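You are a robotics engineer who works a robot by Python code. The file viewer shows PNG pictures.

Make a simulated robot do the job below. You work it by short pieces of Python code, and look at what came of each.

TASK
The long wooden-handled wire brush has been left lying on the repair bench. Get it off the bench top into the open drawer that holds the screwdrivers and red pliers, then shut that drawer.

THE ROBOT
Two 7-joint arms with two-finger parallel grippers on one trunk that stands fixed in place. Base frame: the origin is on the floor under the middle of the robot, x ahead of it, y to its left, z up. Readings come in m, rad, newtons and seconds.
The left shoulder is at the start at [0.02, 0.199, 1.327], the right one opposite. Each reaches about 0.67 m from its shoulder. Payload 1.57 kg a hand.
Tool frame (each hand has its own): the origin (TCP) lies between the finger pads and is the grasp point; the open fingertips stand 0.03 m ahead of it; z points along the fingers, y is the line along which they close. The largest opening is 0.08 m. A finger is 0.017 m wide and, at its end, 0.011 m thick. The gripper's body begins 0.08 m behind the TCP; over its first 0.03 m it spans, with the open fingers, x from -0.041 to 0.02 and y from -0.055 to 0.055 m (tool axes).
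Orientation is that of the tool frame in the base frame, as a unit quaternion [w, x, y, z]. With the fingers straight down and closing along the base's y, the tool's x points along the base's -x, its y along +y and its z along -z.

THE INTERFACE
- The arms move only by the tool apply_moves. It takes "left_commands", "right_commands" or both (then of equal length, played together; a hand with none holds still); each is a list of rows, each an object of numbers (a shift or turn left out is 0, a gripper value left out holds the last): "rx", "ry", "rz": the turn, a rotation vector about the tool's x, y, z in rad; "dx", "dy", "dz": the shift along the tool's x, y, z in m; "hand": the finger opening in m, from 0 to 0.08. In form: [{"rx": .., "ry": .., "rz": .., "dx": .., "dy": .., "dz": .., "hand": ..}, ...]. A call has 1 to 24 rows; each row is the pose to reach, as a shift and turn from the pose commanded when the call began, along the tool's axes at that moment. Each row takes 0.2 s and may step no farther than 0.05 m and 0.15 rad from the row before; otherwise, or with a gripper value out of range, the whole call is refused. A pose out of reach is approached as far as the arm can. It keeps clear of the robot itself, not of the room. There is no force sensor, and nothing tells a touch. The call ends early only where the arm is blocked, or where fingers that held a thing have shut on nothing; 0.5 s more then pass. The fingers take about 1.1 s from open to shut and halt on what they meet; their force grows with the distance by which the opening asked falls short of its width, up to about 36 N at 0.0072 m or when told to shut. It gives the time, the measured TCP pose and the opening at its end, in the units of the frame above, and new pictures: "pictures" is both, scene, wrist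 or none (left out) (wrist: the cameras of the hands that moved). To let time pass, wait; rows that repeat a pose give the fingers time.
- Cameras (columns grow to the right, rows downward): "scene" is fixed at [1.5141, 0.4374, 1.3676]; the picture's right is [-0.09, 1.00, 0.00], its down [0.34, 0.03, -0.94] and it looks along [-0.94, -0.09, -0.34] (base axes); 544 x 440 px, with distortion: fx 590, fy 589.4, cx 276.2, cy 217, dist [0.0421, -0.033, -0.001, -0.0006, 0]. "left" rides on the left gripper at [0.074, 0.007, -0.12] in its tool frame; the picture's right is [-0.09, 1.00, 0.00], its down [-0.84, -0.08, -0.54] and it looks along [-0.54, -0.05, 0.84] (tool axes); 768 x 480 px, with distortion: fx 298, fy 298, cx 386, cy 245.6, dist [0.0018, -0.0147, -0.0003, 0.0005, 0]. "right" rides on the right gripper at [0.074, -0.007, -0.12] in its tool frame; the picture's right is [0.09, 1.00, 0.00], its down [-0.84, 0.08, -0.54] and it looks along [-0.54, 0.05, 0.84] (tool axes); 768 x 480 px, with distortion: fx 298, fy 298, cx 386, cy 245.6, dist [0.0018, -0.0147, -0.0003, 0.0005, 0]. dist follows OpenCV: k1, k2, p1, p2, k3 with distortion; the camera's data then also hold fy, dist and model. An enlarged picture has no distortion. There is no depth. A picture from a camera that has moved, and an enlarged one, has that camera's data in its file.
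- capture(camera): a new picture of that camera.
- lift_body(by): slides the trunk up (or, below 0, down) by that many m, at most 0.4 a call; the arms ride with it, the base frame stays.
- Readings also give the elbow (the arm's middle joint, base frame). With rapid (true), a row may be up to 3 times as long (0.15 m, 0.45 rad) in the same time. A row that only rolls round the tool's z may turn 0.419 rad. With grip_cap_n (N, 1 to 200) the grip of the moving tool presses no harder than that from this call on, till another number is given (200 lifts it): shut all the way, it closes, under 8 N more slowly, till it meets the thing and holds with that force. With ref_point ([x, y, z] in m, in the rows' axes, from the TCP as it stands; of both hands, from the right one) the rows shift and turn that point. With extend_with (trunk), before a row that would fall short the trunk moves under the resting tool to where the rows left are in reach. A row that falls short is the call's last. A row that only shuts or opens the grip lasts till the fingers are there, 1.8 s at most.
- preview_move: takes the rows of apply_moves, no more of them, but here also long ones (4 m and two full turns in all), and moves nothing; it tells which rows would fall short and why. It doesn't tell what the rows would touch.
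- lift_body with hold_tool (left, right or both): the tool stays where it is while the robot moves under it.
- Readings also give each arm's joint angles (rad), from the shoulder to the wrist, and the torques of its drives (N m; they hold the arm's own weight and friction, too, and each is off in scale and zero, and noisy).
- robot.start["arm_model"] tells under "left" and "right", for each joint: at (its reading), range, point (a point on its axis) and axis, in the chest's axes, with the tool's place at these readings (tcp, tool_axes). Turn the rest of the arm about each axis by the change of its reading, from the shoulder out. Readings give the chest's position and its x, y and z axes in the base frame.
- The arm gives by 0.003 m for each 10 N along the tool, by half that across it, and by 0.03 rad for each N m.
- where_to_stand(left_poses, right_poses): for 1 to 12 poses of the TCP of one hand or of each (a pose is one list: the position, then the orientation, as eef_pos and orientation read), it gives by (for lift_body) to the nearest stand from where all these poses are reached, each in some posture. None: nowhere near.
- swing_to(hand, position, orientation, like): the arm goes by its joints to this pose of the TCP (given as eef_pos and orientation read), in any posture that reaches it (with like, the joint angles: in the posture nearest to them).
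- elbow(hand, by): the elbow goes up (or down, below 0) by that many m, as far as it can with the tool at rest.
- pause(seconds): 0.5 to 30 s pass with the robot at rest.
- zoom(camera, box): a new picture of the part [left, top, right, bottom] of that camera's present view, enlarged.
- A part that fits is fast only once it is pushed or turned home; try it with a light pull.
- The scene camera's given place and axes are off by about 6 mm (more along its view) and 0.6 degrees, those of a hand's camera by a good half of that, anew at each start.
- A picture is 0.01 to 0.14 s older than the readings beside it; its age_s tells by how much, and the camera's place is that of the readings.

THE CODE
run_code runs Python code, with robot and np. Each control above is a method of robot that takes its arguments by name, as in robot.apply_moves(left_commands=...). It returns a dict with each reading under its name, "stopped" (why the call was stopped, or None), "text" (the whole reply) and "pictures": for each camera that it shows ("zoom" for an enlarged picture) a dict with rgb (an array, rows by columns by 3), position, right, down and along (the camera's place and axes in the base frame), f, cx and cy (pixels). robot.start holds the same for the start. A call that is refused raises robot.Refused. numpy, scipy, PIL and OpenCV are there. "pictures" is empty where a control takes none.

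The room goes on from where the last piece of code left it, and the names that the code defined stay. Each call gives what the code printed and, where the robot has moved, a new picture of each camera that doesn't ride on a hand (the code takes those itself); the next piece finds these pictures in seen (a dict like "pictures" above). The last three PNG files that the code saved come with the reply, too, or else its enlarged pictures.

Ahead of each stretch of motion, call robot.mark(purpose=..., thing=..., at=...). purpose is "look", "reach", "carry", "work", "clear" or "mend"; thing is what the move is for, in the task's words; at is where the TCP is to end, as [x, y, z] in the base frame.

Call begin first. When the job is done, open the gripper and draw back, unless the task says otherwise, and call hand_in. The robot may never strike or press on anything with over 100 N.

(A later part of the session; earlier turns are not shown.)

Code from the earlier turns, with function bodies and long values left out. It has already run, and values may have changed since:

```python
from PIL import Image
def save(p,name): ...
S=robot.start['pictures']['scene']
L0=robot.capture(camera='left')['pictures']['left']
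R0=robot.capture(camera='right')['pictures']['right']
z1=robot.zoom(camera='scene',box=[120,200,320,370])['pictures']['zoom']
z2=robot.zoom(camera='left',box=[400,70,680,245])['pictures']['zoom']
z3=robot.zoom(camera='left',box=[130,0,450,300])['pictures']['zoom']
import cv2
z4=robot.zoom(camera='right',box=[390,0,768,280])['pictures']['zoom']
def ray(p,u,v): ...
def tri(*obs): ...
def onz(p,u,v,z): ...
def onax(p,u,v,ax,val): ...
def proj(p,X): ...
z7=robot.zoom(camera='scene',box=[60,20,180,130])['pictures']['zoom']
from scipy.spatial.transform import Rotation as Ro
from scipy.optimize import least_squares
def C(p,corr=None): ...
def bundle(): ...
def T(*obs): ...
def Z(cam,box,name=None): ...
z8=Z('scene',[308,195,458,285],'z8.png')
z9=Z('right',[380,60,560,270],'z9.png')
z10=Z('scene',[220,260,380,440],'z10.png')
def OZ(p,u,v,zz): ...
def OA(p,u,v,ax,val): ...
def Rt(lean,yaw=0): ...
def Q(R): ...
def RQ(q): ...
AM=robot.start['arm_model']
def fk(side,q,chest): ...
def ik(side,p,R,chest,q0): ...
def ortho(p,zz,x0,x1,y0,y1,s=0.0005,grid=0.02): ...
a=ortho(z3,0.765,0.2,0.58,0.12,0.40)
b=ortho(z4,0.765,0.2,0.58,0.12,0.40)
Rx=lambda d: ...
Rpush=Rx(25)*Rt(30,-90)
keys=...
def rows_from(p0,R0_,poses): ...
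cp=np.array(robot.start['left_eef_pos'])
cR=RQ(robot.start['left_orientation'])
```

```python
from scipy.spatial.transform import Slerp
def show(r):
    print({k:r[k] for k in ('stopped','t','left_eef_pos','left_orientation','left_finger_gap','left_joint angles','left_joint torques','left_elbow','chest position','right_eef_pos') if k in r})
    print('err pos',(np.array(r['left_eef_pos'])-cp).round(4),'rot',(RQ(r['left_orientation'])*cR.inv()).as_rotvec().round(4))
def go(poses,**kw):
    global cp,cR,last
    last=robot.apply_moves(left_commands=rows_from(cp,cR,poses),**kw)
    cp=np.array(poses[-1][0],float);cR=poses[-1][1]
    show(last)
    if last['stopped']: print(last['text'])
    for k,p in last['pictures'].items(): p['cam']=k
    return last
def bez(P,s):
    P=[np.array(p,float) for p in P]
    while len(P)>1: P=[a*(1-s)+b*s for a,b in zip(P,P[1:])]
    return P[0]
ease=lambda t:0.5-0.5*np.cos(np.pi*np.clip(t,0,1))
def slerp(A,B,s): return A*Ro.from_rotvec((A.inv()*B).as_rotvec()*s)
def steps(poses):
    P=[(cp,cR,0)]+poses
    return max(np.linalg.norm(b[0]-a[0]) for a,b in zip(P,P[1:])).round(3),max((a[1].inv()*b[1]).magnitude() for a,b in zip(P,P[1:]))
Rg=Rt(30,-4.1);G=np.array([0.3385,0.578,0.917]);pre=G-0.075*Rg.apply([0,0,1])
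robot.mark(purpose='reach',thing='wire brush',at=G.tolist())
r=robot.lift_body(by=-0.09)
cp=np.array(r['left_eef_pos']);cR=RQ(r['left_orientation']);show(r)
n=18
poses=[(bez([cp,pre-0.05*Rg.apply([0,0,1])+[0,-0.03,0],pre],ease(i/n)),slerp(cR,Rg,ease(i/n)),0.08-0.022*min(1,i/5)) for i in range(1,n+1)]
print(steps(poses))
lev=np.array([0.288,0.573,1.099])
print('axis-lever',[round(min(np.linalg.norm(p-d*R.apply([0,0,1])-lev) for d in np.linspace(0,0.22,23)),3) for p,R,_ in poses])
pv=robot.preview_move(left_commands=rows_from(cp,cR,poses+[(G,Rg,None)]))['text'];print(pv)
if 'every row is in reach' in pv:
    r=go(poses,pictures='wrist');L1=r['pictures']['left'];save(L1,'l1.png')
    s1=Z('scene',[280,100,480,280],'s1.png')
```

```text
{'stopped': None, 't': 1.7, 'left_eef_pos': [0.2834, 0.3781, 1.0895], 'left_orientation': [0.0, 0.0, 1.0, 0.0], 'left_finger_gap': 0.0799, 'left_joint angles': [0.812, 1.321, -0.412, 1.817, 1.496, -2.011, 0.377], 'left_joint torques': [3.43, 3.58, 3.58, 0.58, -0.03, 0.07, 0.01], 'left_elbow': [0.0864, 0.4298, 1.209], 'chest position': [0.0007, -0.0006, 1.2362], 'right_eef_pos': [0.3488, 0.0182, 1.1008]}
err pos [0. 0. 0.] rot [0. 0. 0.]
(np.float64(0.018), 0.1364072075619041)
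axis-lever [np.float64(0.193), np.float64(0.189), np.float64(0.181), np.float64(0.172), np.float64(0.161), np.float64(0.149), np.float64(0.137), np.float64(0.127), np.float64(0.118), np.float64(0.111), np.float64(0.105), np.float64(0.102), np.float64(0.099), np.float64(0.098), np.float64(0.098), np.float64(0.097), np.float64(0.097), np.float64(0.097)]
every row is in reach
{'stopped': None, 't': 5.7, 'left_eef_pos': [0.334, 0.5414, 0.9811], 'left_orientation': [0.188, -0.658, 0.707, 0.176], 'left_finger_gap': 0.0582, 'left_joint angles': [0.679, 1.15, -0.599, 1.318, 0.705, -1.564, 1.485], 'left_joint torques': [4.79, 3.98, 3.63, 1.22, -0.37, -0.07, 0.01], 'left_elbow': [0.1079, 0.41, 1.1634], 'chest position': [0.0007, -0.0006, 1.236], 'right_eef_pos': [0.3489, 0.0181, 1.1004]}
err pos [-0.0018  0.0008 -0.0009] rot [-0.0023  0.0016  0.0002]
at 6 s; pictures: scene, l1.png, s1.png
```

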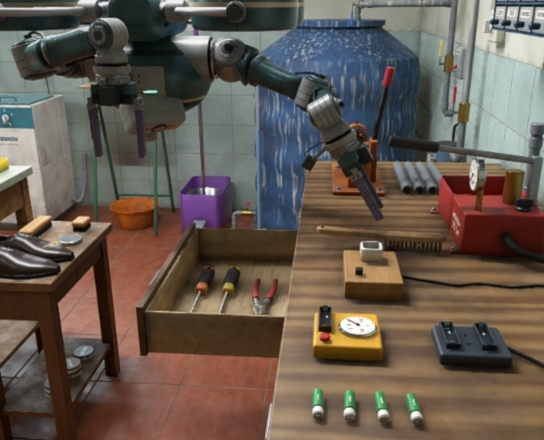

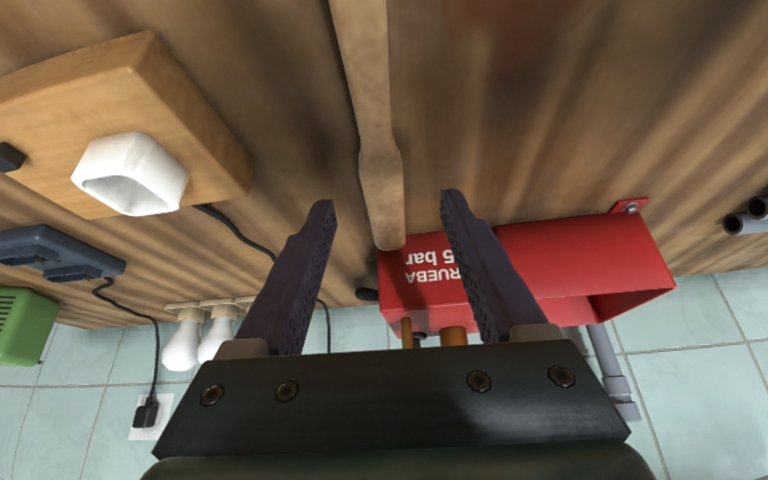

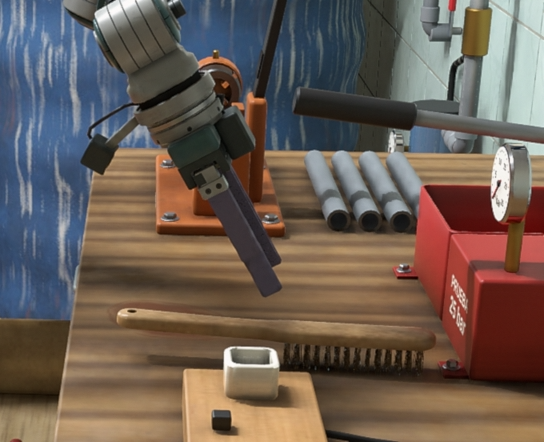

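```python
l1z=Z('left',[200,0,600,260],'l1z.png')
a=ortho(L1,0.911,0.28,0.40,0.42,0.72,s=0.0004,grid=0.01);b=ortho(z2,0.911,0.28,0.40,0.42,0.72,s=0.0004,grid=0.01)
Image.fromarray(np.vstack([a,b])).save('o.png')
mp=np.array(last['left_eef_pos']);mR=RQ(last['left_orientation'])
for s in(-1,1):
    X=mp+mR.apply([0.0085,s*0.029,0.03]);print(proj(C(l1z),X),proj(C(s1),mp+mR.apply([0,s*0.04,0.03])))
```

```text
[257.57845175 371.29860881] [272.08452747 294.59322673]
[447.68732426 354.7011584 ] [271.63736258 263.39232823]
at 6 s; pictures: l1z.png, o.png
```

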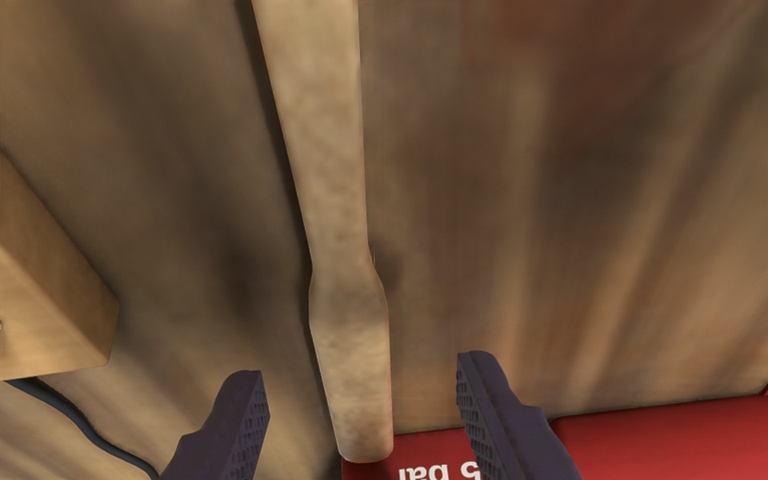

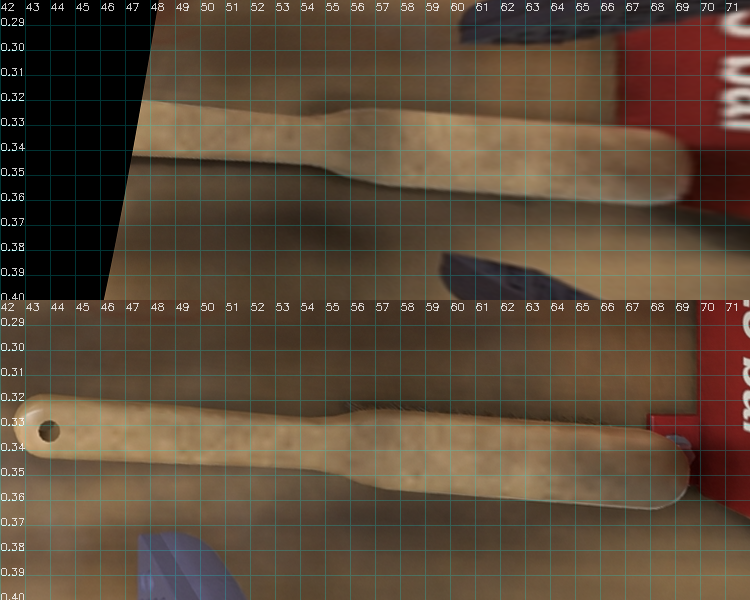

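```python
G=np.array([0.3423,0.579,0.919])
robot.mark(purpose='reach',thing='wire brush',at=G.tolist())
n=7
poses=[(cp+(G-cp)*ease(i/n),Rg,None) for i in range(1,n+1)]+[(G,Rg,0.0)]
r=go(poses,pictures='wrist');L2=r['pictures']['left'];save(L2,'l2.png')
s2=Z('scene',[290,140,470,280],'s2.png')
```

```text
{'stopped': None, 't': 8.3, 'left_eef_pos': [0.3408, 0.5795, 0.9184], 'left_orientation': [0.188, -0.658, 0.708, 0.176], 'left_finger_gap': 0.0293, 'left_joint angles': [0.74, 0.976, -0.637, 0.846, 0.616, -1.264, 1.306], 'left_joint torques': [5.33, 3.88, 2.46, 1.23, -0.47, 0.13, 0.02], 'left_elbow': [0.1344, 0.3868, 1.1402], 'chest position': [0.0007, -0.0006, 1.236], 'right_eef_pos': [0.3489, 0.018, 1.1004]}
err pos [-0.0015  0.0005 -0.0006] rot [-0.0027  0.002  -0.0011]
at 8 s; pictures: scene, l2.png, s2.png
```

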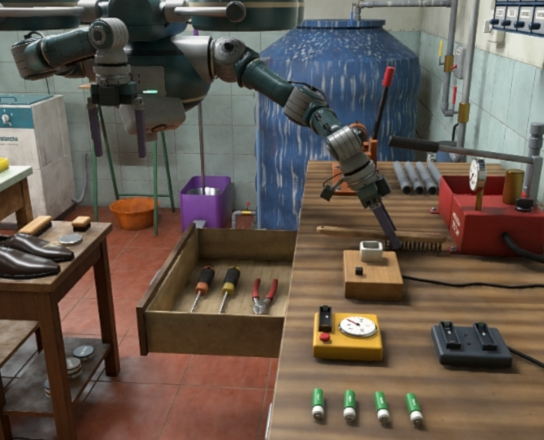

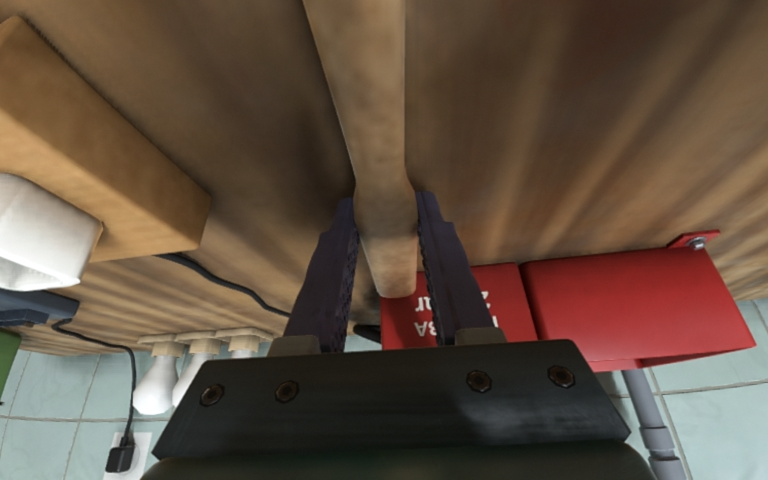

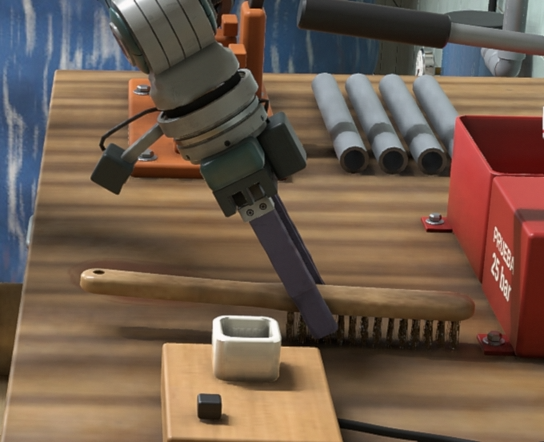

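```python
Rp=Rt(30,-90);PL=np.array([0.429,0.271,0.794]);AB=np.array([0.425,0.271,0.88])
bdir=Rg.inv().apply([np.sin(np.radians(4.1)),np.cos(np.radians(4.1)),0]);bdown=Rg.inv().apply([0,0,-1])
n=24
ctrl=[cp,cp+[-0.004,-0.04,0.085],[0.335,0.42,1.02],[0.40,0.271,1.03],AB+[0,0,0.09],AB]
poses=[(bez(ctrl,ease(i/n)),slerp(Rg,Rp,ease((i-5)/17)),None) for i in range(1,n+1)]
print(steps(poses))
for p,R,_ in poses:
    print(p.round(3),'tip',(p+R.apply(0.117*bdir+0.039*bdown)).round(3),'end',(p+R.apply(-0.154*bdir+0.012*bdown)).round(3),
      'lev',round(min(np.linalg.norm(p-d*R.apply([0,0,1])-lev) for d in np.linspace(0,0.22,23)),3),round(min(np.linalg.norm(p+R.apply([-0.041,0.018,-d])-lev) for d in (0.08,0.1,0.12)),3))
pv=robot.preview_move(left_commands=rows_from(cp,cR,poses))['text'];print(pv)
```

```text
(np.float64(0.032), 0.1383322147853477)
[0.342 0.578 0.921] tip [0.351 0.695 0.882] end [0.331 0.425 0.909] lev 0.097 0.066
[0.342 0.575 0.926] tip [0.35  0.692 0.887] end [0.331 0.422 0.914] lev 0.097 0.063
[0.342 0.57  0.934] tip [0.35  0.687 0.895] end [0.331 0.417 0.922] lev 0.098 0.059
[0.341 0.562 0.945] tip [0.35  0.679 0.906] end [0.33  0.409 0.933] lev 0.099 0.056
[0.341 0.551 0.956] tip [0.349 0.667 0.917] end [0.33  0.397 0.944] lev 0.103 0.059
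[0.341 0.535 0.968] tip [0.351 0.651 0.929] end [0.328 0.381 0.956] lev 0.11 0.066
[0.343 0.514 0.98 ] tip [0.357 0.63  0.941] end [0.324 0.361 0.968] lev 0.121 0.077
[0.345 0.489 0.99 ] tip [0.367 0.604 0.951] end [0.317 0.338 0.978] lev 0.137 0.095
[0.35  0.461 0.998] tip [0.38  0.574 0.959] end [0.309 0.312 0.986] lev 0.158 0.12
[0.356 0.43  1.003] tip [0.398 0.539 0.964] end [0.3   0.287 0.991] lev 0.182 0.149
[0.364 0.399 1.006] tip [0.418 0.503 0.967] end [0.292 0.263 0.994] lev 0.21 0.179
[0.373 0.369 1.005] tip [0.441 0.465 0.966] end [0.284 0.243 0.993] lev 0.239 0.209
[0.383 0.342 1.001] tip [0.463 0.427 0.962] end [0.278 0.229 0.989] lev 0.266 0.236
[0.393 0.319 0.993] tip [0.484 0.393 0.954] end [0.273 0.222 0.981] lev 0.29 0.259
[0.402 0.301 0.983] tip [0.502 0.362 0.944] end [0.27  0.221 0.971] lev 0.307 0.279
[0.409 0.288 0.969] tip [0.516 0.336 0.93 ] end [0.268 0.226 0.957] lev 0.317 0.293
[0.415 0.28  0.954] tip [0.527 0.314 0.915] end [0.268 0.235 0.942] lev 0.32 0.3
[0.419 0.275 0.938] tip [0.534 0.298 0.899] end [0.268 0.245 0.926] lev 0.318 0.306
[0.422 0.272 0.923] tip [0.538 0.286 0.884] end [0.269 0.255 0.911] lev 0.314 0.309
[0.424 0.271 0.909] tip [0.541 0.277 0.87 ] end [0.27  0.264 0.897] lev 0.308 0.313
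[0.425 0.271 0.897] tip [0.542 0.273 0.858] end [0.271 0.269 0.885] lev 0.305 0.315
[0.425 0.271 0.888] tip [0.542 0.271 0.849] end [0.271 0.271 0.876] lev 0.304 0.318
[0.425 0.271 0.882] tip [0.542 0.271 0.843] end [0.271 0.271 0.87 ] lev 0.304 0.319
[0.425 0.271 0.88 ] tip [0.542 0.271 0.841] end [0.271 0.271 0.868] lev 0.305 0.32
every row is in reach
at 8 s; pictures: scene
```

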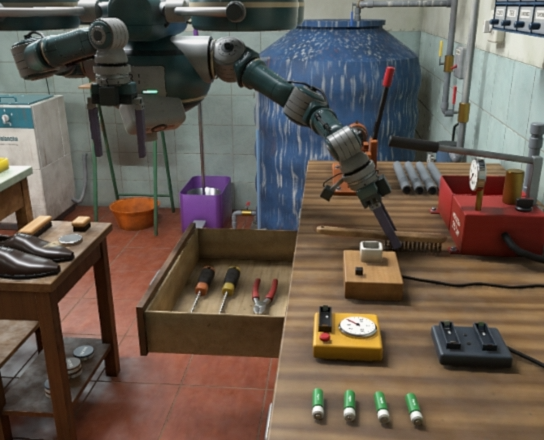

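```python
robot.mark(purpose='carry',thing='wire brush',at=PL.tolist())
r=go(poses,pictures='wrist');L3=r['pictures']['left'];save(L3,'l3.png')
s3=Z('scene',[120,160,320,360],'s3.png')
r3=Z('right',[400,0,768,260],'r3.png')
```

```text
{'stopped': None, 't': 13.5, 'left_eef_pos': [0.4239, 0.2705, 0.8782], 'left_orientation': [0.258, -0.001, 0.966, 0.003], 'left_finger_gap': 0.0293, 'left_joint angles': [0.609, 0.897, -0.948, 1.628, 0.67, -0.997, 0.721], 'left_joint torques': [5.15, 2.14, 4.08, 1.84, -0.41, 0.6, 0.03], 'left_elbow': [0.1294, 0.3723, 1.109], 'chest position': [-0.0008, -0.0003, 1.2358], 'right_eef_pos': [0.3488, 0.018, 1.1004]}
err pos [-0.0011 -0.0005 -0.0018] rot [0.0053 0.0016 0.0035]
at 14 s; pictures: scene, l3.png, s3.png, r3.png
```

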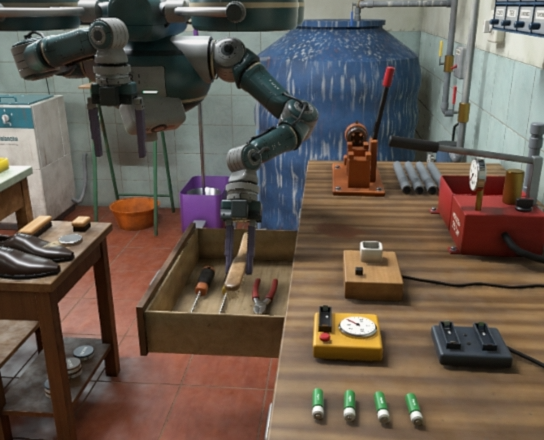

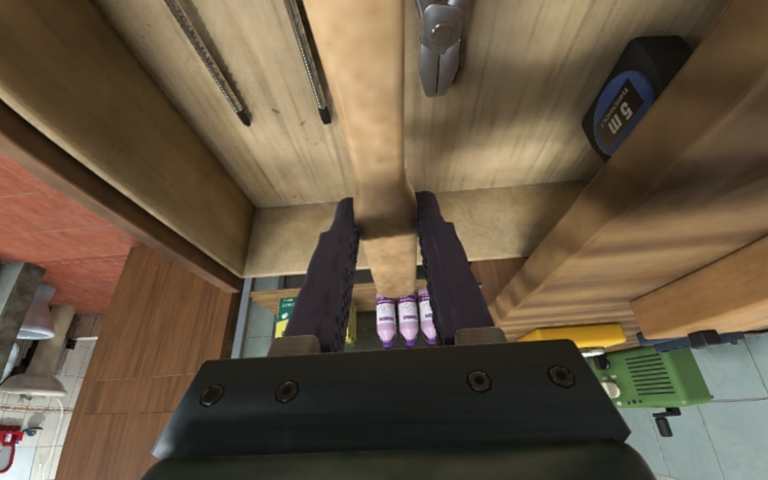

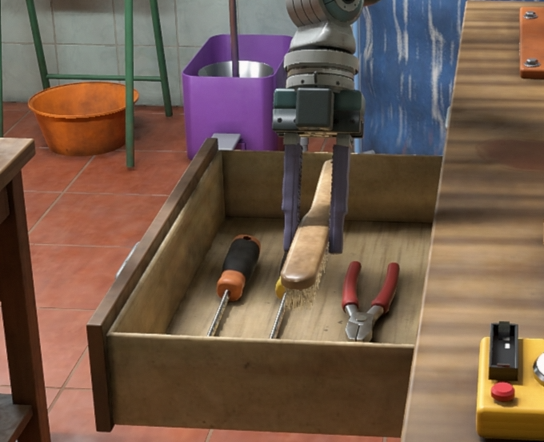

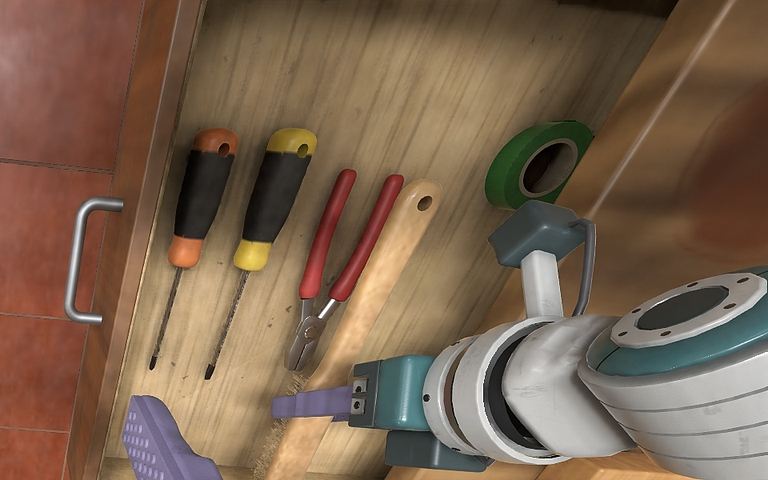

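```python
print('orange tip',T((L3,248,125),(r3,152,369),(z3,389,335),(z4,158,317)))
print('yellow tip',T((L3,327,123),(r3,207,379),(z3,436,336),(z4,204,325)))
print('plier tip',T((L3,436,96),(r3,293,370),(z3,496,320)))
print('speck',T((L3,275,112),(z9,379,255)),T((L3,302,123),(z9,394,272)))
print('corner floor',T((L3,256,208),(z9,293,374)))
print('corner top',T((L3,245,275),(s3,112,332)))
for zz in (0.75,0.755,0.76): print(zz,OZ(L3,256,208,zz),OZ(L3,335,202,zz),OZ(L3,440,192,zz),OZ(L3,588,180,zz),'specks',OZ(L3,275,112,zz),OZ(L3,302,123,zz))
print('rel',OZ(L3,327,123,.762),OZ(L3,300,0,.765),OZ(L3,436,96,.764),OZ(L3,419,70,.762),OZ(L3,422,10,.764))
print('hole',T((r3,425,203),(s3,329,162)))
print('tip',OA(s3,297,283,2,0.868))
l3z=Z('left',[200,0,520,220],'l3z.png')
```

```text
orange tip (array([0.4486, 0.1702, 0.76  ]), [0.0013, 0.0014, 0.0022, 0.0012])
yellow tip (array([0.4544, 0.2298, 0.7601]), [0.0014, 0.0015, 0.0012, 0.0015])
plier tip (array([0.4364, 0.3102, 0.765 ]), [0.001, 0.0001, 0.0008])
speck (array([0.4451, 0.1924, 0.752 ]), [0.0003, 0.0003]) (array([0.4586, 0.2089, 0.7508]), [0.0006, 0.0006])
corner floor (array([0.5515, 0.1333, 0.7653]), [0.0056, 0.0056])
corner top (array([0.5641, 0.1204, 0.8319]), [0.0014, 0.0014])
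0.75 [0.5645 0.1201 0.75  ] [0.5664 0.2097 0.75  ] [0.5651 0.3262 0.75  ] [0.5669 0.4848 0.75  ] specks [0.4463 0.1915 0.75  ] [0.4586 0.2083 0.75  ]
0.755 [0.5578 0.1241 0.755 ] [0.5596 0.2115 0.755 ] [0.5584 0.325  0.755 ] [0.5601 0.4795 0.755 ] specks [0.4425 0.1937 0.755 ] [0.4546 0.2101 0.755 ]
0.76 [0.5511 0.1281 0.76  ] [0.5528 0.2132 0.76  ] [0.5516 0.3237 0.76  ] [0.5533 0.4743 0.76  ] specks [0.4388 0.1959 0.76  ] [0.4505 0.2119 0.76  ]
rel [0.4512 0.2309 0.762 ] [0.372  0.2372 0.765 ] [0.4365 0.3111 0.764 ] [0.418  0.2992 0.762 ] [0.3835 0.3    0.764 ]
hole (array([0.2808, 0.2684, 0.8823]), [0.003, 0.003])
tip [0.5302 0.2724 0.868 ]
at 14 s; pictures: l3z.png
```

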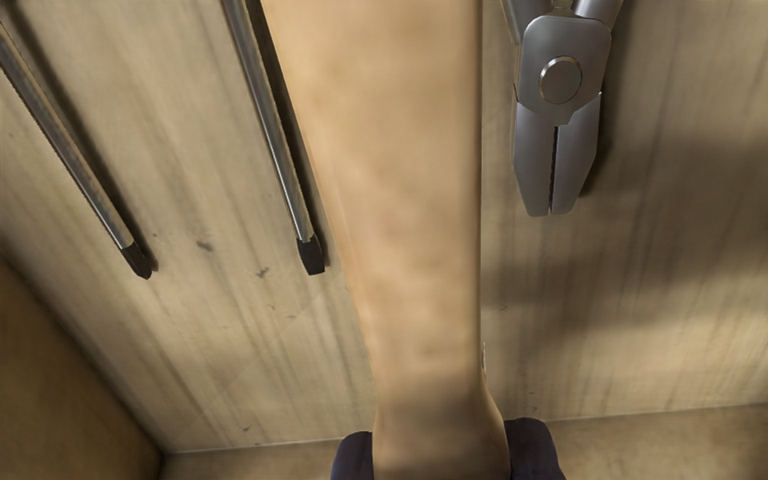

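```python
PL=np.array([0.431,0.272,0.7915])
robot.mark(purpose='carry',thing='wire brush',at=PL.tolist())
n=9
poses=[(cp+(PL-cp)*ease(i/n),Rp,None) for i in range(1,n+1)]
r=go(poses,pictures='wrist');L4=r['pictures']['left'];save(L4,'l4.png')
s4=Z('scene',[150,200,310,340],'s4.png')
r4=Z('right',[440,0,740,230],'r4.png')
```

```text
{'stopped': None, 't': 15.7, 'left_eef_pos': [0.4301, 0.2732, 0.7899], 'left_orientation': [0.258, -0.001, 0.966, 0.003], 'left_finger_gap': 0.0293, 'left_joint angles': [0.552, 0.682, -0.995, 1.196, 0.597, -0.707, 0.62], 'left_joint torques': [5.54, 2.07, 3.26, 2.19, -0.31, 0.41, 0.07], 'left_elbow': [0.1375, 0.3358, 1.0719], 'chest position': [-0.0007, -0.0003, 1.2358], 'right_eef_pos': [0.3489, 0.0181, 1.1004]}
err pos [-0.0009  0.0012 -0.0016] rot [0.0053 0.0016 0.0035]
at 16 s; pictures: scene, l4.png, s4.png, r4.png
```

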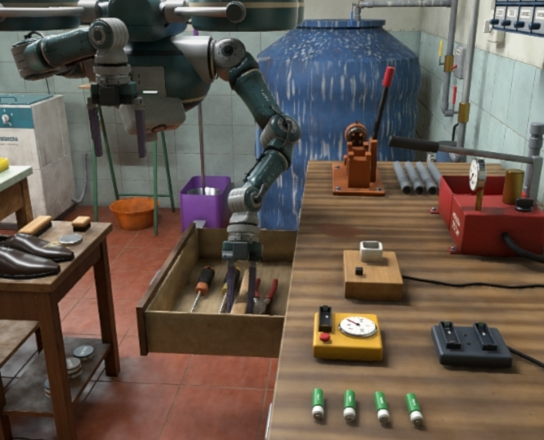

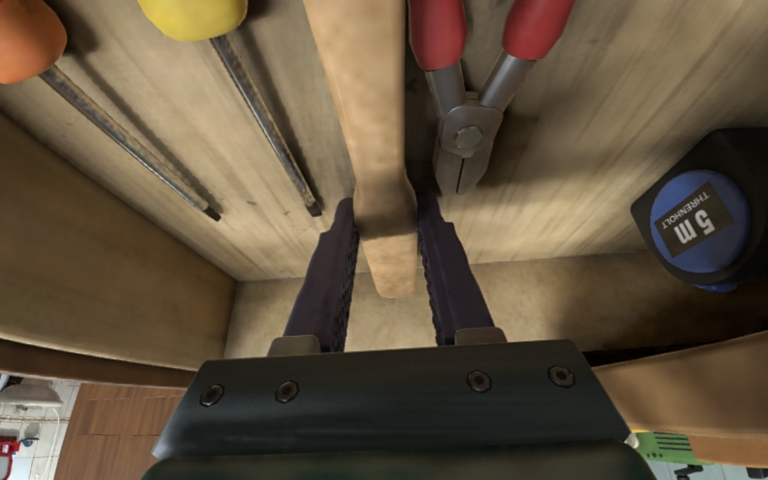

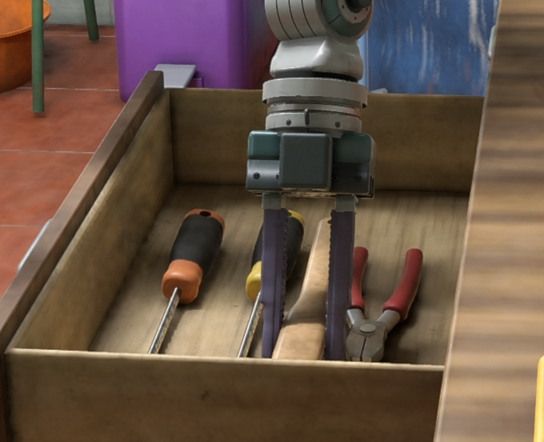

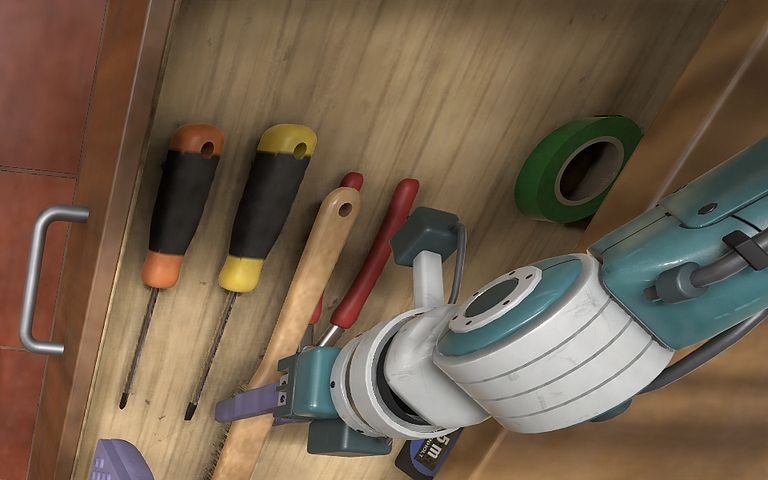

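```python
l4z=Z('left',[180,130,400,300],'l4z.png')
def planez(pa,pb,box,zs):
    out=[]
    for zz in zs:
        a,b=[cv2.cvtColor(ortho(p,zz,*box,s=0.0005,grid=10),cv2.COLOR_RGB2GRAY).astype('f4') for p in (pa,pb)]
        a,b=[cv2.GaussianBlur(i,(0,0),1.5)-cv2.GaussianBlur(i,(0,0),10) for i in (a,b)]
        out.append(np.corrcoef(a.ravel(),b.ravel())[0,1])
    return round(zs[int(np.argmax(out))],4),round(max(out),2)
print('floor',planez(L3,L4,(0.435,0.52,0.182,0.22),np.arange(0.74,0.765,0.0005)),planez(L3,L4,(0.45,0.54,0.34,0.40),np.arange(0.74,0.765,0.0005)))
print('bench',planez(L1,L2,(0.18,0.27,0.50,0.60),np.arange(0.87,0.89,0.0005)))
print('corner',T((L3,256,208),(L4,238,281)),'specks',T((L3,275,112),(L4,251,202)),T((L3,302,123),(L4,286,213)))
print('bench pts',T((L1,248,196),(L2,199,249)),T((L1,633,208),(L2,698,243)))
```

```text
floor (np.float64(0.751), np.float64(0.34)) (np.float64(0.7495), np.float64(0.56))
bench (np.float64(0.8795), np.float64(0.03))
corner (array([0.563 , 0.12  , 0.7507]), [0.0009, 0.0009]) specks (array([0.4482, 0.1893, 0.7467]), [0.0009, 0.0009]) (array([0.4583, 0.2077, 0.75  ]), [0.0007, 0.0007])
bench pts (array([0.4347, 0.5739, 0.9168]), [0.0003, 0.0003]) (array([0.0948, 0.7101, 0.8869]), [0.0004, 0.0004])
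at 16 s; pictures: l4z.png
```

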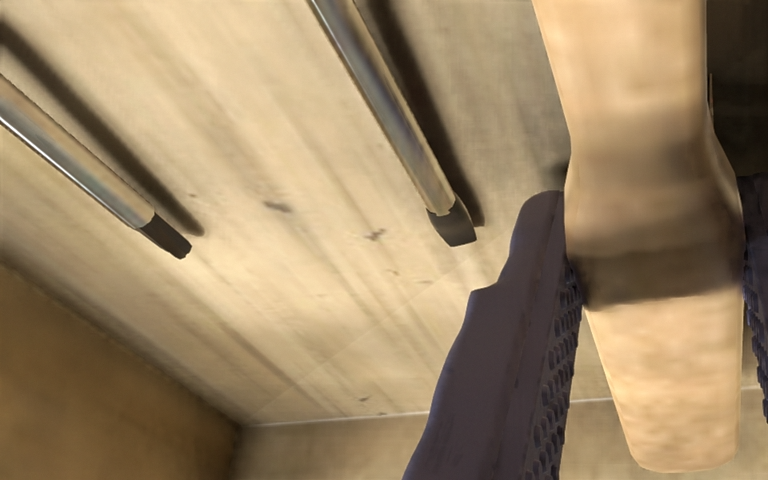

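```python
PL=np.array([0.431,0.2712,0.7893])
robot.mark(purpose='carry',thing='wire brush',at=PL.tolist())
r=go([(PL,Rp,None),(PL,Rp,0.041)],pictures='wrist');L5=r['pictures']['left'];save(L5,'l5.png')
r5=Z('right',[380,0,740,280],'r5.png')
print('handle',T((z3,254,240),(z9,268,62),(r4,42,220)),T((z3,282,311),(z9,252,187),(r4,27,338)))
print('handle feet',T((z9,312,58),(r4,88,215)),T((z9,290,197),(r4,63,349)))
```

```text
{'stopped': None, 't': 16.8, 'left_eef_pos': [0.431, 0.2721, 0.7885], 'left_orientation': [0.258, 0.0, 0.966, 0.002], 'left_finger_gap': 0.0412, 'left_joint angles': [0.552, 0.674, -0.995, 1.183, 0.597, -0.702, 0.618], 'left_joint torques': [5.04, 2.77, 3.03, 1.56, -0.2, 0.43, 0.02], 'left_elbow': [0.1354, 0.3308, 1.0777], 'chest position': [-0.0007, -0.0004, 1.2358], 'right_eef_pos': [0.349, 0.0179, 1.1004]}
err pos [ 0.      0.0009 -0.0008] rot [0.0039 0.0016 0.001 ]
handle (array([0.3083, 0.0725, 0.801 ]), [0.0012, 0.0004, 0.0013]) (array([0.3865, 0.0731, 0.8052]), [0.0005, 0.0012, 0.0008])
handle feet (array([0.3026, 0.0988, 0.8165]), [0.0002, 0.0002]) (array([0.3959, 0.104 , 0.7894]), [0.0001, 0.0001])
at 17 s; pictures: scene, l5.png, r5.png
```

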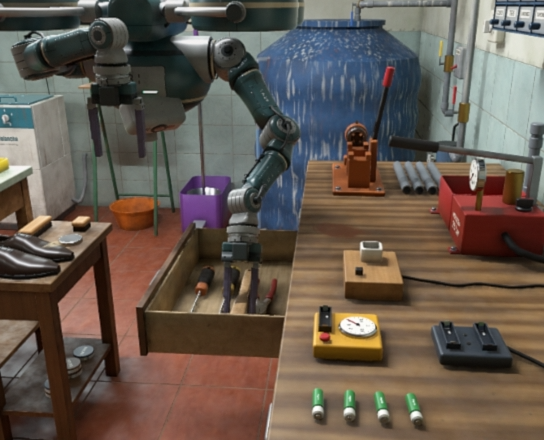

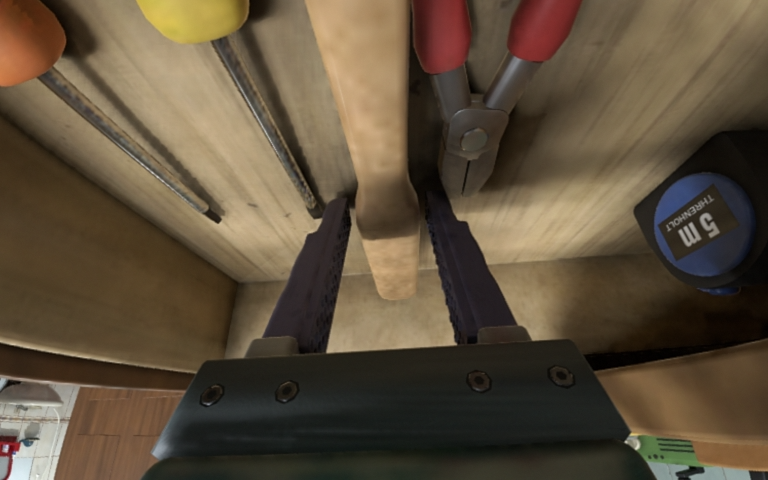

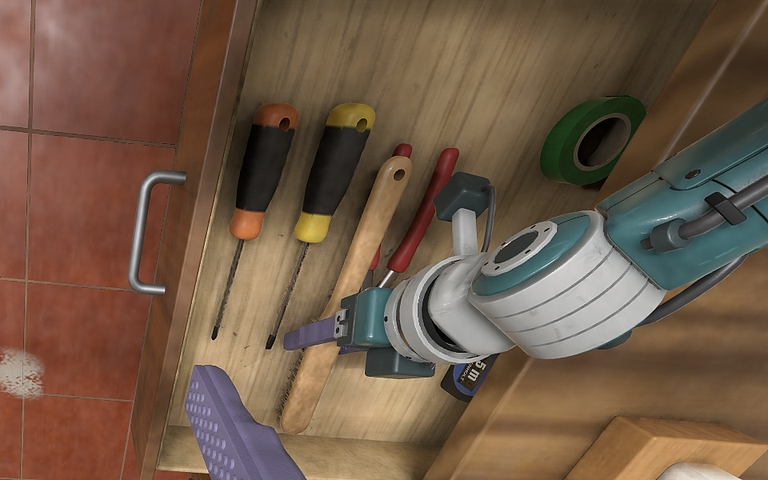

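```python
Rpush=Rx(32)*Rp
P0=np.array([0.338,0.036,0.80])
n=22
ctrl=[cp,cp+[-0.035,0,0.085],[0.35,0.275,0.935],[0.335,0.14,0.92],[0.335,0.02,0.935],[0.338,0.015,0.87],P0]
poses=[(bez(ctrl,ease(i/n)),slerp(Rp,Rpush,ease((i-7)/13)),0.041*(1-np.clip((i-8)/5,0,1))) for i in range(1,n+1)]
print(steps(poses))
ch=np.array(last['chest position']);q=np.array(last['left_joint angles'])
rf=np.array([[0.341,0.018+s*0.048,zz] for s in(-1,1) for zz in np.linspace(1.07,1.2,8)])
for p,R,h in poses:
    q,e=ik('left',p,R,ch,q);P=fk('left',q,ch)[2]
    A=np.array([p-d*R.apply([0,0,1]) for d in np.linspace(0,0.21,15)]+[P[5]+(P[3]-P[5])*t for t in np.linspace(0,1,10)])
    print(p.round(3),'tip',(p+R.apply([0.0085,0,0.03])).round(3),round(h,3),'to right',np.linalg.norm(A[:,None]-rf[None],axis=2).min().round(3),q.round(2),round(e,2))
pv=robot.preview_move(left_commands=rows_from(cp,cR,poses+[(P0+[0,0.16,0],Rpush,None),(P0+[0,0.33,0],Rpush,None)]))['text'];print(pv)
```

```text
(np.float64(0.034), 0.06732038207612887)
[0.43  0.271 0.792] tip [0.438 0.271 0.762] 0.041 to right 0.227 [ 0.56  0.68 -0.99  1.2   0.61 -0.71  0.62] 0.0
[0.427 0.271 0.799] tip [0.434 0.271 0.769] 0.041 to right 0.224 [ 0.55  0.72 -0.99  1.27  0.6  -0.74  0.64] 0.0
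[0.421 0.271 0.812] tip [0.429 0.271 0.781] 0.041 to right 0.22 [ 0.53  0.76 -0.97  1.37  0.59 -0.79  0.67] 0.0
[0.414 0.27  0.827] tip [0.421 0.27  0.797] 0.041 to right 0.216 [ 0.52  0.82 -0.96  1.48  0.58 -0.85  0.72] 0.0
[0.404 0.268 0.845] tip [0.412 0.268 0.815] 0.041 to right 0.211 [ 0.5   0.88 -0.95  1.61  0.58 -0.91  0.77] 0.0
[0.393 0.262 0.863] tip [0.401 0.262 0.833] 0.041 to right 0.204 [ 0.49  0.93 -0.93  1.75  0.57 -0.99  0.82] 0.0
[0.382 0.251 0.88 ] tip [0.39  0.251 0.85 ] 0.041 to right 0.194 [ 0.48  0.96 -0.92  1.87  0.56 -1.07  0.88] 0.0
[0.371 0.233 0.894] tip [0.379 0.233 0.864] 0.041 to right 0.177 [ 0.48  0.96 -0.92  1.99  0.52 -1.18  0.95] 0.0
[0.361 0.208 0.905] tip [0.368 0.209 0.875] 0.033 to right 0.153 [ 0.5   0.9  -0.95  2.07  0.46 -1.33  1.01] 0.0
[0.352 0.178 0.912] tip [0.36  0.18  0.882] 0.025 to right 0.124 [ 0.54  0.78 -1.    2.12  0.38 -1.5   1.05] 0.0
[0.346 0.145 0.914] tip [0.354 0.148 0.884] 0.016 to right 0.098 [ 0.58  0.63 -1.08  2.11  0.28 -1.66  1.09] 0.0
[0.342 0.111 0.912] tip [0.349 0.117 0.882] 0.008 to right 0.083 [ 0.61  0.46 -1.16  2.03  0.2  -1.78  1.11] 0.0
[0.339 0.082 0.905] tip [0.347 0.089 0.876] 0.0 to right 0.087 [ 0.64  0.31 -1.24  1.91  0.13 -1.85  1.12] 0.0
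[0.338 0.058 0.895] tip [0.345 0.067 0.866] 0.0 to right 0.104 [ 0.66  0.17 -1.3   1.75  0.08 -1.87  1.13] 0.0
[0.337 0.042 0.881] tip [0.345 0.053 0.853] 0.0 to right 0.105 [ 0.66  0.06 -1.35  1.58  0.04 -1.86  1.14] 0.0
[0.337 0.033 0.865] tip [0.345 0.045 0.837] 0.0 to right 0.114 [ 0.66 -0.02 -1.39  1.42  0.02 -1.82  1.15] 0.0
[0.338 0.029 0.848] tip [0.345 0.043 0.821] 0.0 to right 0.126 [ 0.65 -0.09 -1.43  1.26 -0.01 -1.77  1.16] 0.0
[0.338 0.029 0.832] tip [0.345 0.044 0.806] 0.0 to right 0.138 [ 0.64 -0.14 -1.45  1.12 -0.02 -1.72  1.17] 0.0
[0.338 0.031 0.819] tip [0.346 0.047 0.793] 0.0 to right 0.146 [ 0.62 -0.18 -1.47  1.01 -0.03 -1.66  1.18] 0.0
[0.338 0.034 0.808] tip [0.346 0.05  0.783] 0.0 to right 0.153 [ 0.61 -0.2  -1.48  0.94 -0.04 -1.61  1.19] 0.0
[0.338 0.035 0.802] tip [0.346 0.051 0.776] 0.0 to right 0.156 [ 0.61 -0.21 -1.48  0.9  -0.05 -1.58  1.2 ] 0.0
[0.338 0.036 0.8  ] tip [0.346 0.052 0.774] 0.0 to right 0.158 [ 0.61 -0.21 -1.49  0.89 -0.05 -1.57  1.2 ] 0.0
every row is in reach
at 17 s; pictures: scene
```

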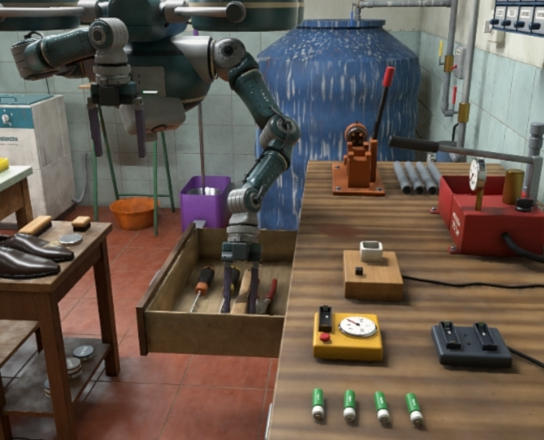

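```python
ctrl=[cp,cp+[-0.035,0,0.085],[0.345,0.275,0.935],[0.32,0.14,0.92],[0.32,0.02,0.935],[0.332,0.015,0.87],P0]
poses=[(bez(ctrl,ease(i/n)),slerp(Rp,Rpush,ease((i-7)/13)),0.041*(1-np.clip((i-8)/5,0,1))) for i in range(1,n+1)]
pv=robot.preview_move(left_commands=rows_from(cp,cR,poses))['text'];print(pv)
if 'every row is in reach' in pv:
    robot.mark(purpose='reach',thing='drawer',at=P0.tolist())
    r=go(poses,pictures='wrist');L6=r['pictures']['left'];save(L6,'l6.png')
    s6=Z('scene',[70,170,310,370],'s6.png')
    R6=robot.capture(camera='right')['pictures']['right'];R6['cam']='right';save(R6,'r6.png')
```

```text
every row is in reach
{'stopped': None, 't': 21.5, 'left_eef_pos': [0.3372, 0.0384, 0.8009], 'left_orientation': [0.248, 0.07, 0.929, 0.265], 'left_finger_gap': 0.0, 'left_joint angles': [0.586, -0.208, -1.459, 0.888, -0.077, -1.569, 1.189], 'left_joint torques': [4.13, -2.66, 1.13, 2.14, -0.56, -0.33, 0.04], 'left_elbow': [0.1473, 0.1215, 1.0484], 'chest position': [-0.0007, -0.0003, 1.2362], 'right_eef_pos': [0.349, 0.018, 1.1004]}
err pos [-0.0008  0.0024  0.0009] rot [-0.0031  0.0012  0.0024]
at 22 s; pictures: scene, l6.png, s6.png, r6.png
```

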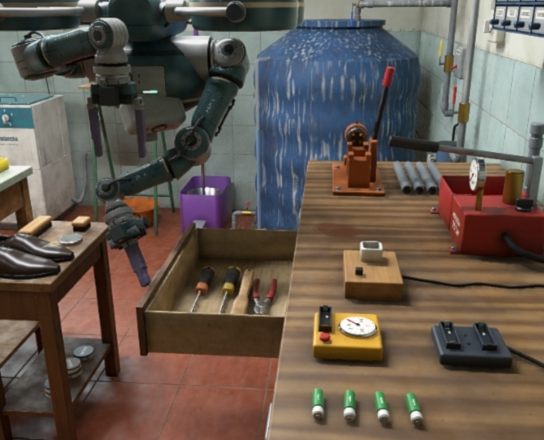

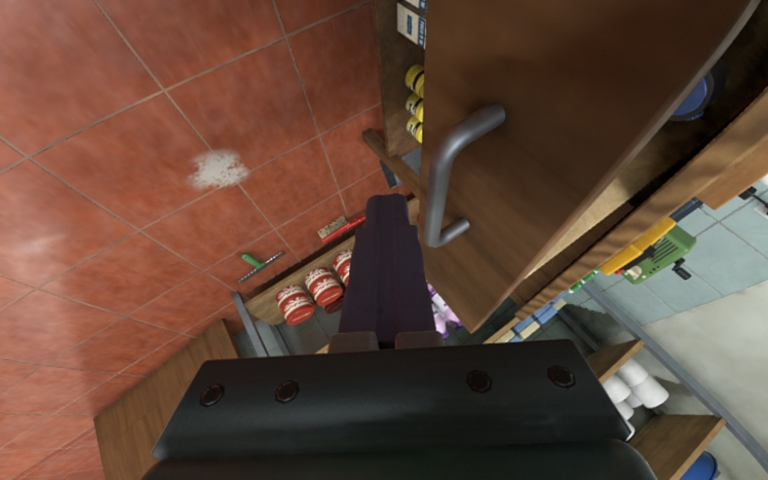

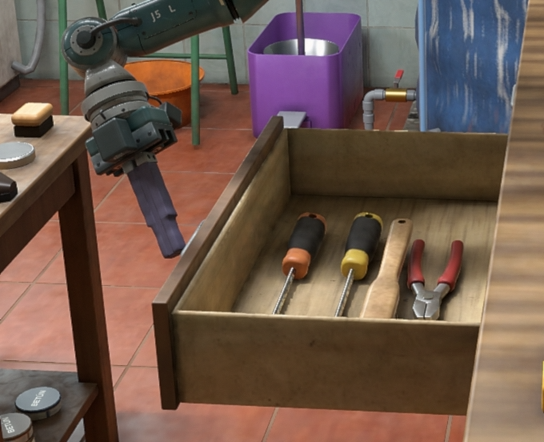

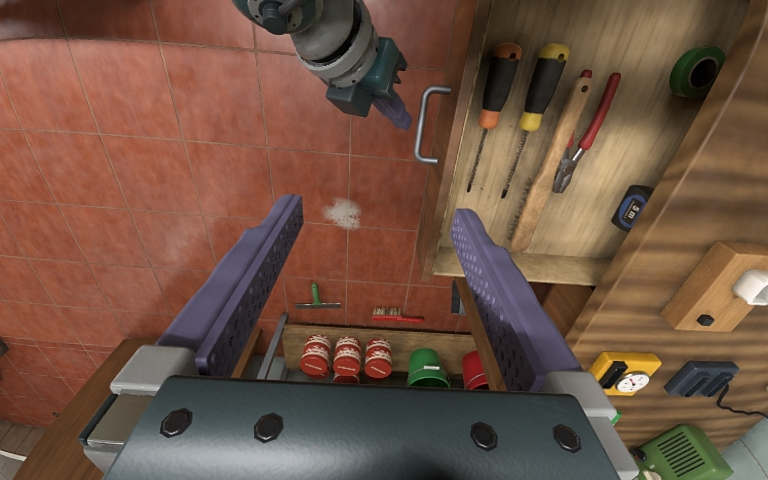

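```python
r6z=Z('right',[380,60,620,340],'r6z.png')
l6z=Z('left',[400,180,680,350],'l6z.png')
print('feet',T((L6,499,115),(R6,450,91)),T((L6,466,224),(R6,437,161)))
print('bends',T((L6,446,148),(R6,427,92)),T((L6,434,241),(R6,418,157)))
print('front corner top',T((L6,470,333),(R6,420,281),(z1,55,278)))
```

```text
feet (array([0.3049, 0.1029, 0.7938]), [0.0002, 0.0002]) (array([0.3945, 0.1019, 0.795 ]), [0.0004, 0.0004])
bends (array([0.3087, 0.0746, 0.7918]), [0.0006, 0.0006]) (array([0.3917, 0.0744, 0.7933]), [0.0003, 0.0003])
front corner top (array([0.5741, 0.1013, 0.8448]), [0.0005, 0.0008, 0.0012])
at 22 s; pictures: r6z.png, l6z.png
```

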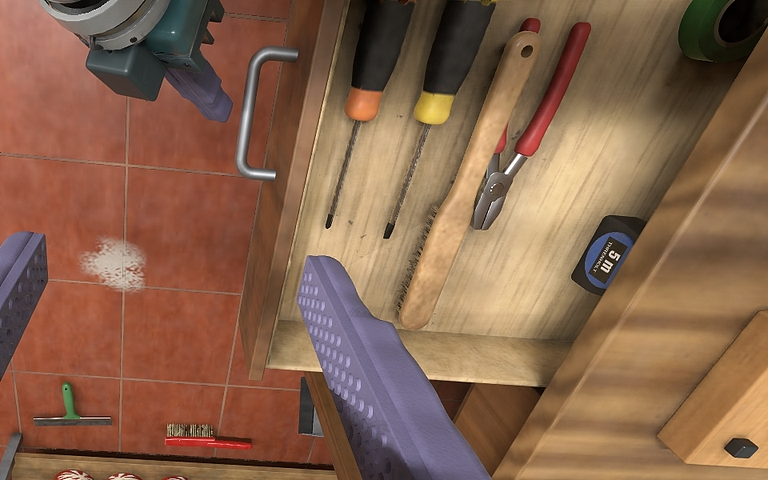

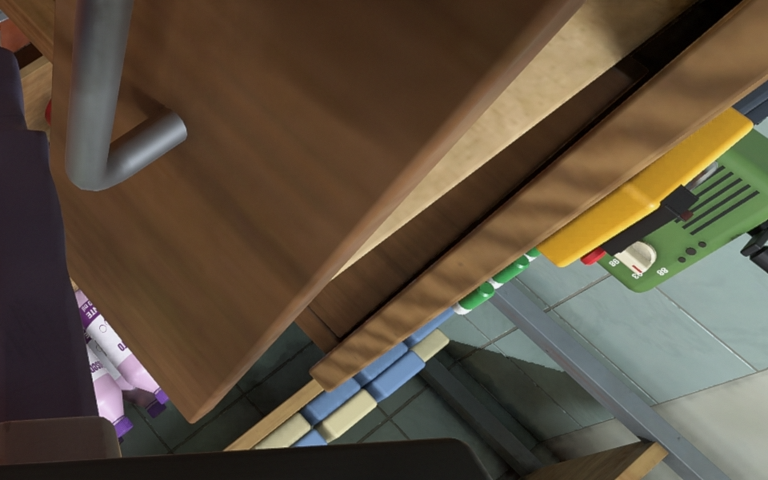

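```python
print('own front bottom',OA(r6z,237,316,1,0.102),OA(r6z,237,316,0,0.573),OA(s6,162,409,0,0.573))
print('neighbour bottom',OZ(r6z,472,385,0.742),OZ(r6z,452,420,0.742),OZ(R0,535,256,0.742),OZ(R0,528,275,0.742))
print('neighbour top corner',OZ(l6z,632,52,0.844),OZ(l6z,345,337,0.844))
print('neighbour handle',OZ(z10,200,356,0.793),OZ(z10,189,436,0.793))
```

```text
own front bottom [0.5762 0.102  0.7306] [0.573  0.1011 0.7357] [0.573  0.1011 0.7409]
neighbour bottom [0.6425 0.4003 0.742 ] [0.7013 0.3976 0.742 ] [0.632  0.3971 0.742 ] [0.6876 0.4003 0.742 ]
neighbour top corner [0.448  0.2689 0.844 ] [1.5518 0.6575 0.844 ]
neighbour handle [0.7663 0.3682 0.793 ] [0.8382 0.3688 0.793 ]
at 22 s; pictures: none, as the robot has not moved
```

```python
P1=np.array([0.342,0.350,0.791])
v=np.r_[[0.003,0.005,0.005,0.005,0.005],np.zeros(19)]
w=np.sin(np.pi*(np.arange(19)+1)/19.7);base=0.005*(1-np.arange(19)/19)
tot=P1[1]-cp[1];v[5:]=base+w*(tot-v.sum()-base.sum())/w.sum()
ys=cp[1]+np.cumsum(v)
poses=[(np.array([cp[0]+(P1[0]-cp[0])*ease((i+1)/4),y,cp[2]+(P1[2]-cp[2])*ease((i+1)/4)]),Rpush,None) for i,y in enumerate(ys)]
print(v.round(3))
pv=robot.preview_move(left_commands=rows_from(cp,cR,poses))['text'];print(pv)
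if 'every row is in reach' in pv:
    robot.mark(purpose='work',thing='drawer',at=[0.342,0.354,0.791])
    r=go(poses,pictures='wrist');L7=r['pictures']['left'];save(L7,'l7.png')
    s7=Z('scene',[200,190,360,330],'s7.png')
    r7=Z('right',[500,0,768,340],'r7.png')
```

```text
[0.003 0.005 0.005 0.005 0.005 0.008 0.011 0.013 0.016 0.018 0.019 0.021
 0.022 0.022 0.022 0.021 0.02  0.019 0.017 0.014 0.012 0.009 0.006 0.002]
every row is in reach
{'stopped': None, 't': 26.7, 'left_eef_pos': [0.3416, 0.3514, 0.79], 'left_orientation': [0.249, 0.071, 0.928, 0.267], 'left_finger_gap': 0.0, 'left_joint angles': [0.539, 0.878, -1.428, 1.529, 0.007, -1.129, 1.159], 'left_joint torques': [3.65, 2.97, 2.69, 1.42, -0.44, -0.61, 0.01], 'left_elbow': [0.1119, 0.3664, 1.0928], 'chest position': [0.0002, 0.0009, 1.2369], 'right_eef_pos': [0.349, 0.018, 1.1004]}
err pos [-0.0004  0.0014 -0.001 ] rot [ 0.0015 -0.0009  0.0008]
at 27 s; pictures: scene, l7.png, s7.png, r7.png
```

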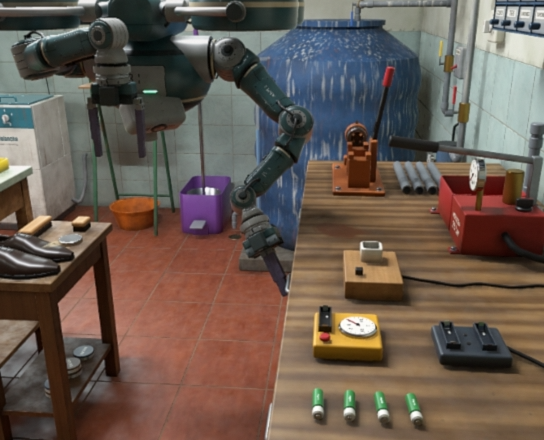

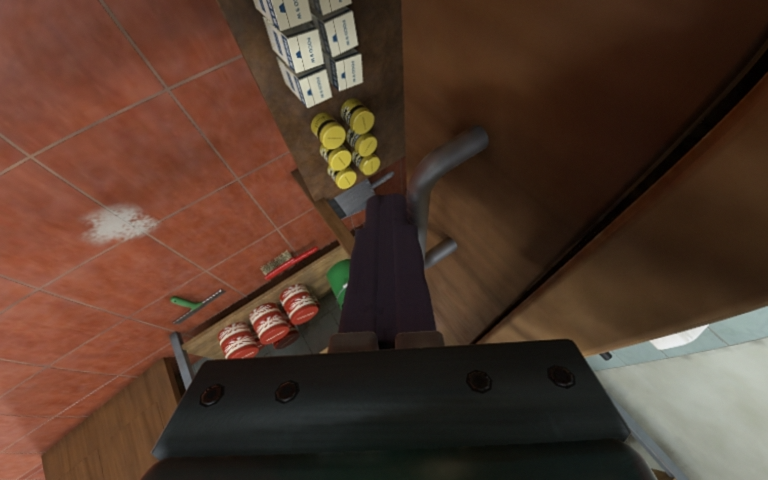

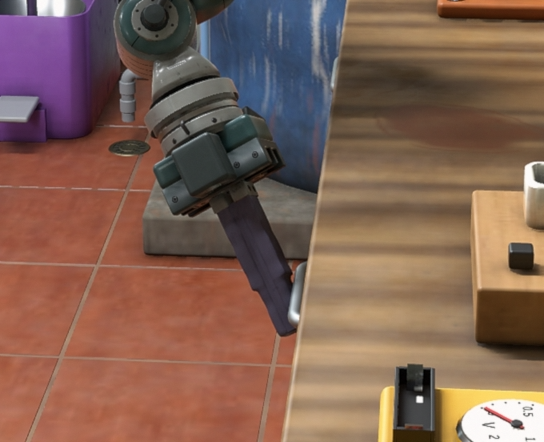

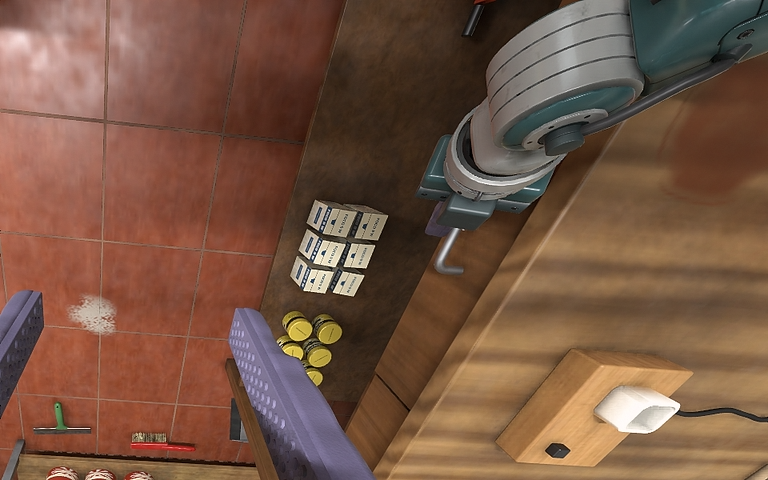

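```python
X=OA(r7,376,374,1,0.40);print(X)
u,v_=proj(C(R6),X);r8=Z('right',[int(u-64),int(v_-40),int(u+64),int(v_+40)],'r8.png')
print('foot',OZ(L7,482,139,0.794),OZ(L7,454,244,0.795),OZ(r7,463,271,0.795))
print('bar',OZ(s7,300,272,0.793),OZ(s7,293,315,0.793),'nbr',OZ(z10,200,356,0.793),OZ(z10,189,436,0.793),OZ(s7,335,72,0.793))
s8=Z('scene',[230,260,340,440],'s8.png')
```

```text
[0.5778 0.4    0.7475]
foot [0.3062 0.3996 0.794 ] [0.3972 0.3983 0.795 ] [0.3943 0.4009 0.795 ]
bar [0.314  0.3657 0.793 ] [0.3813 0.3654 0.793 ] nbr [0.7663 0.3682 0.793 ] [0.8382 0.3688 0.793 ] [-0.1152  0.3695  0.793 ]
at 27 s; pictures: r8.png, s8.png
```

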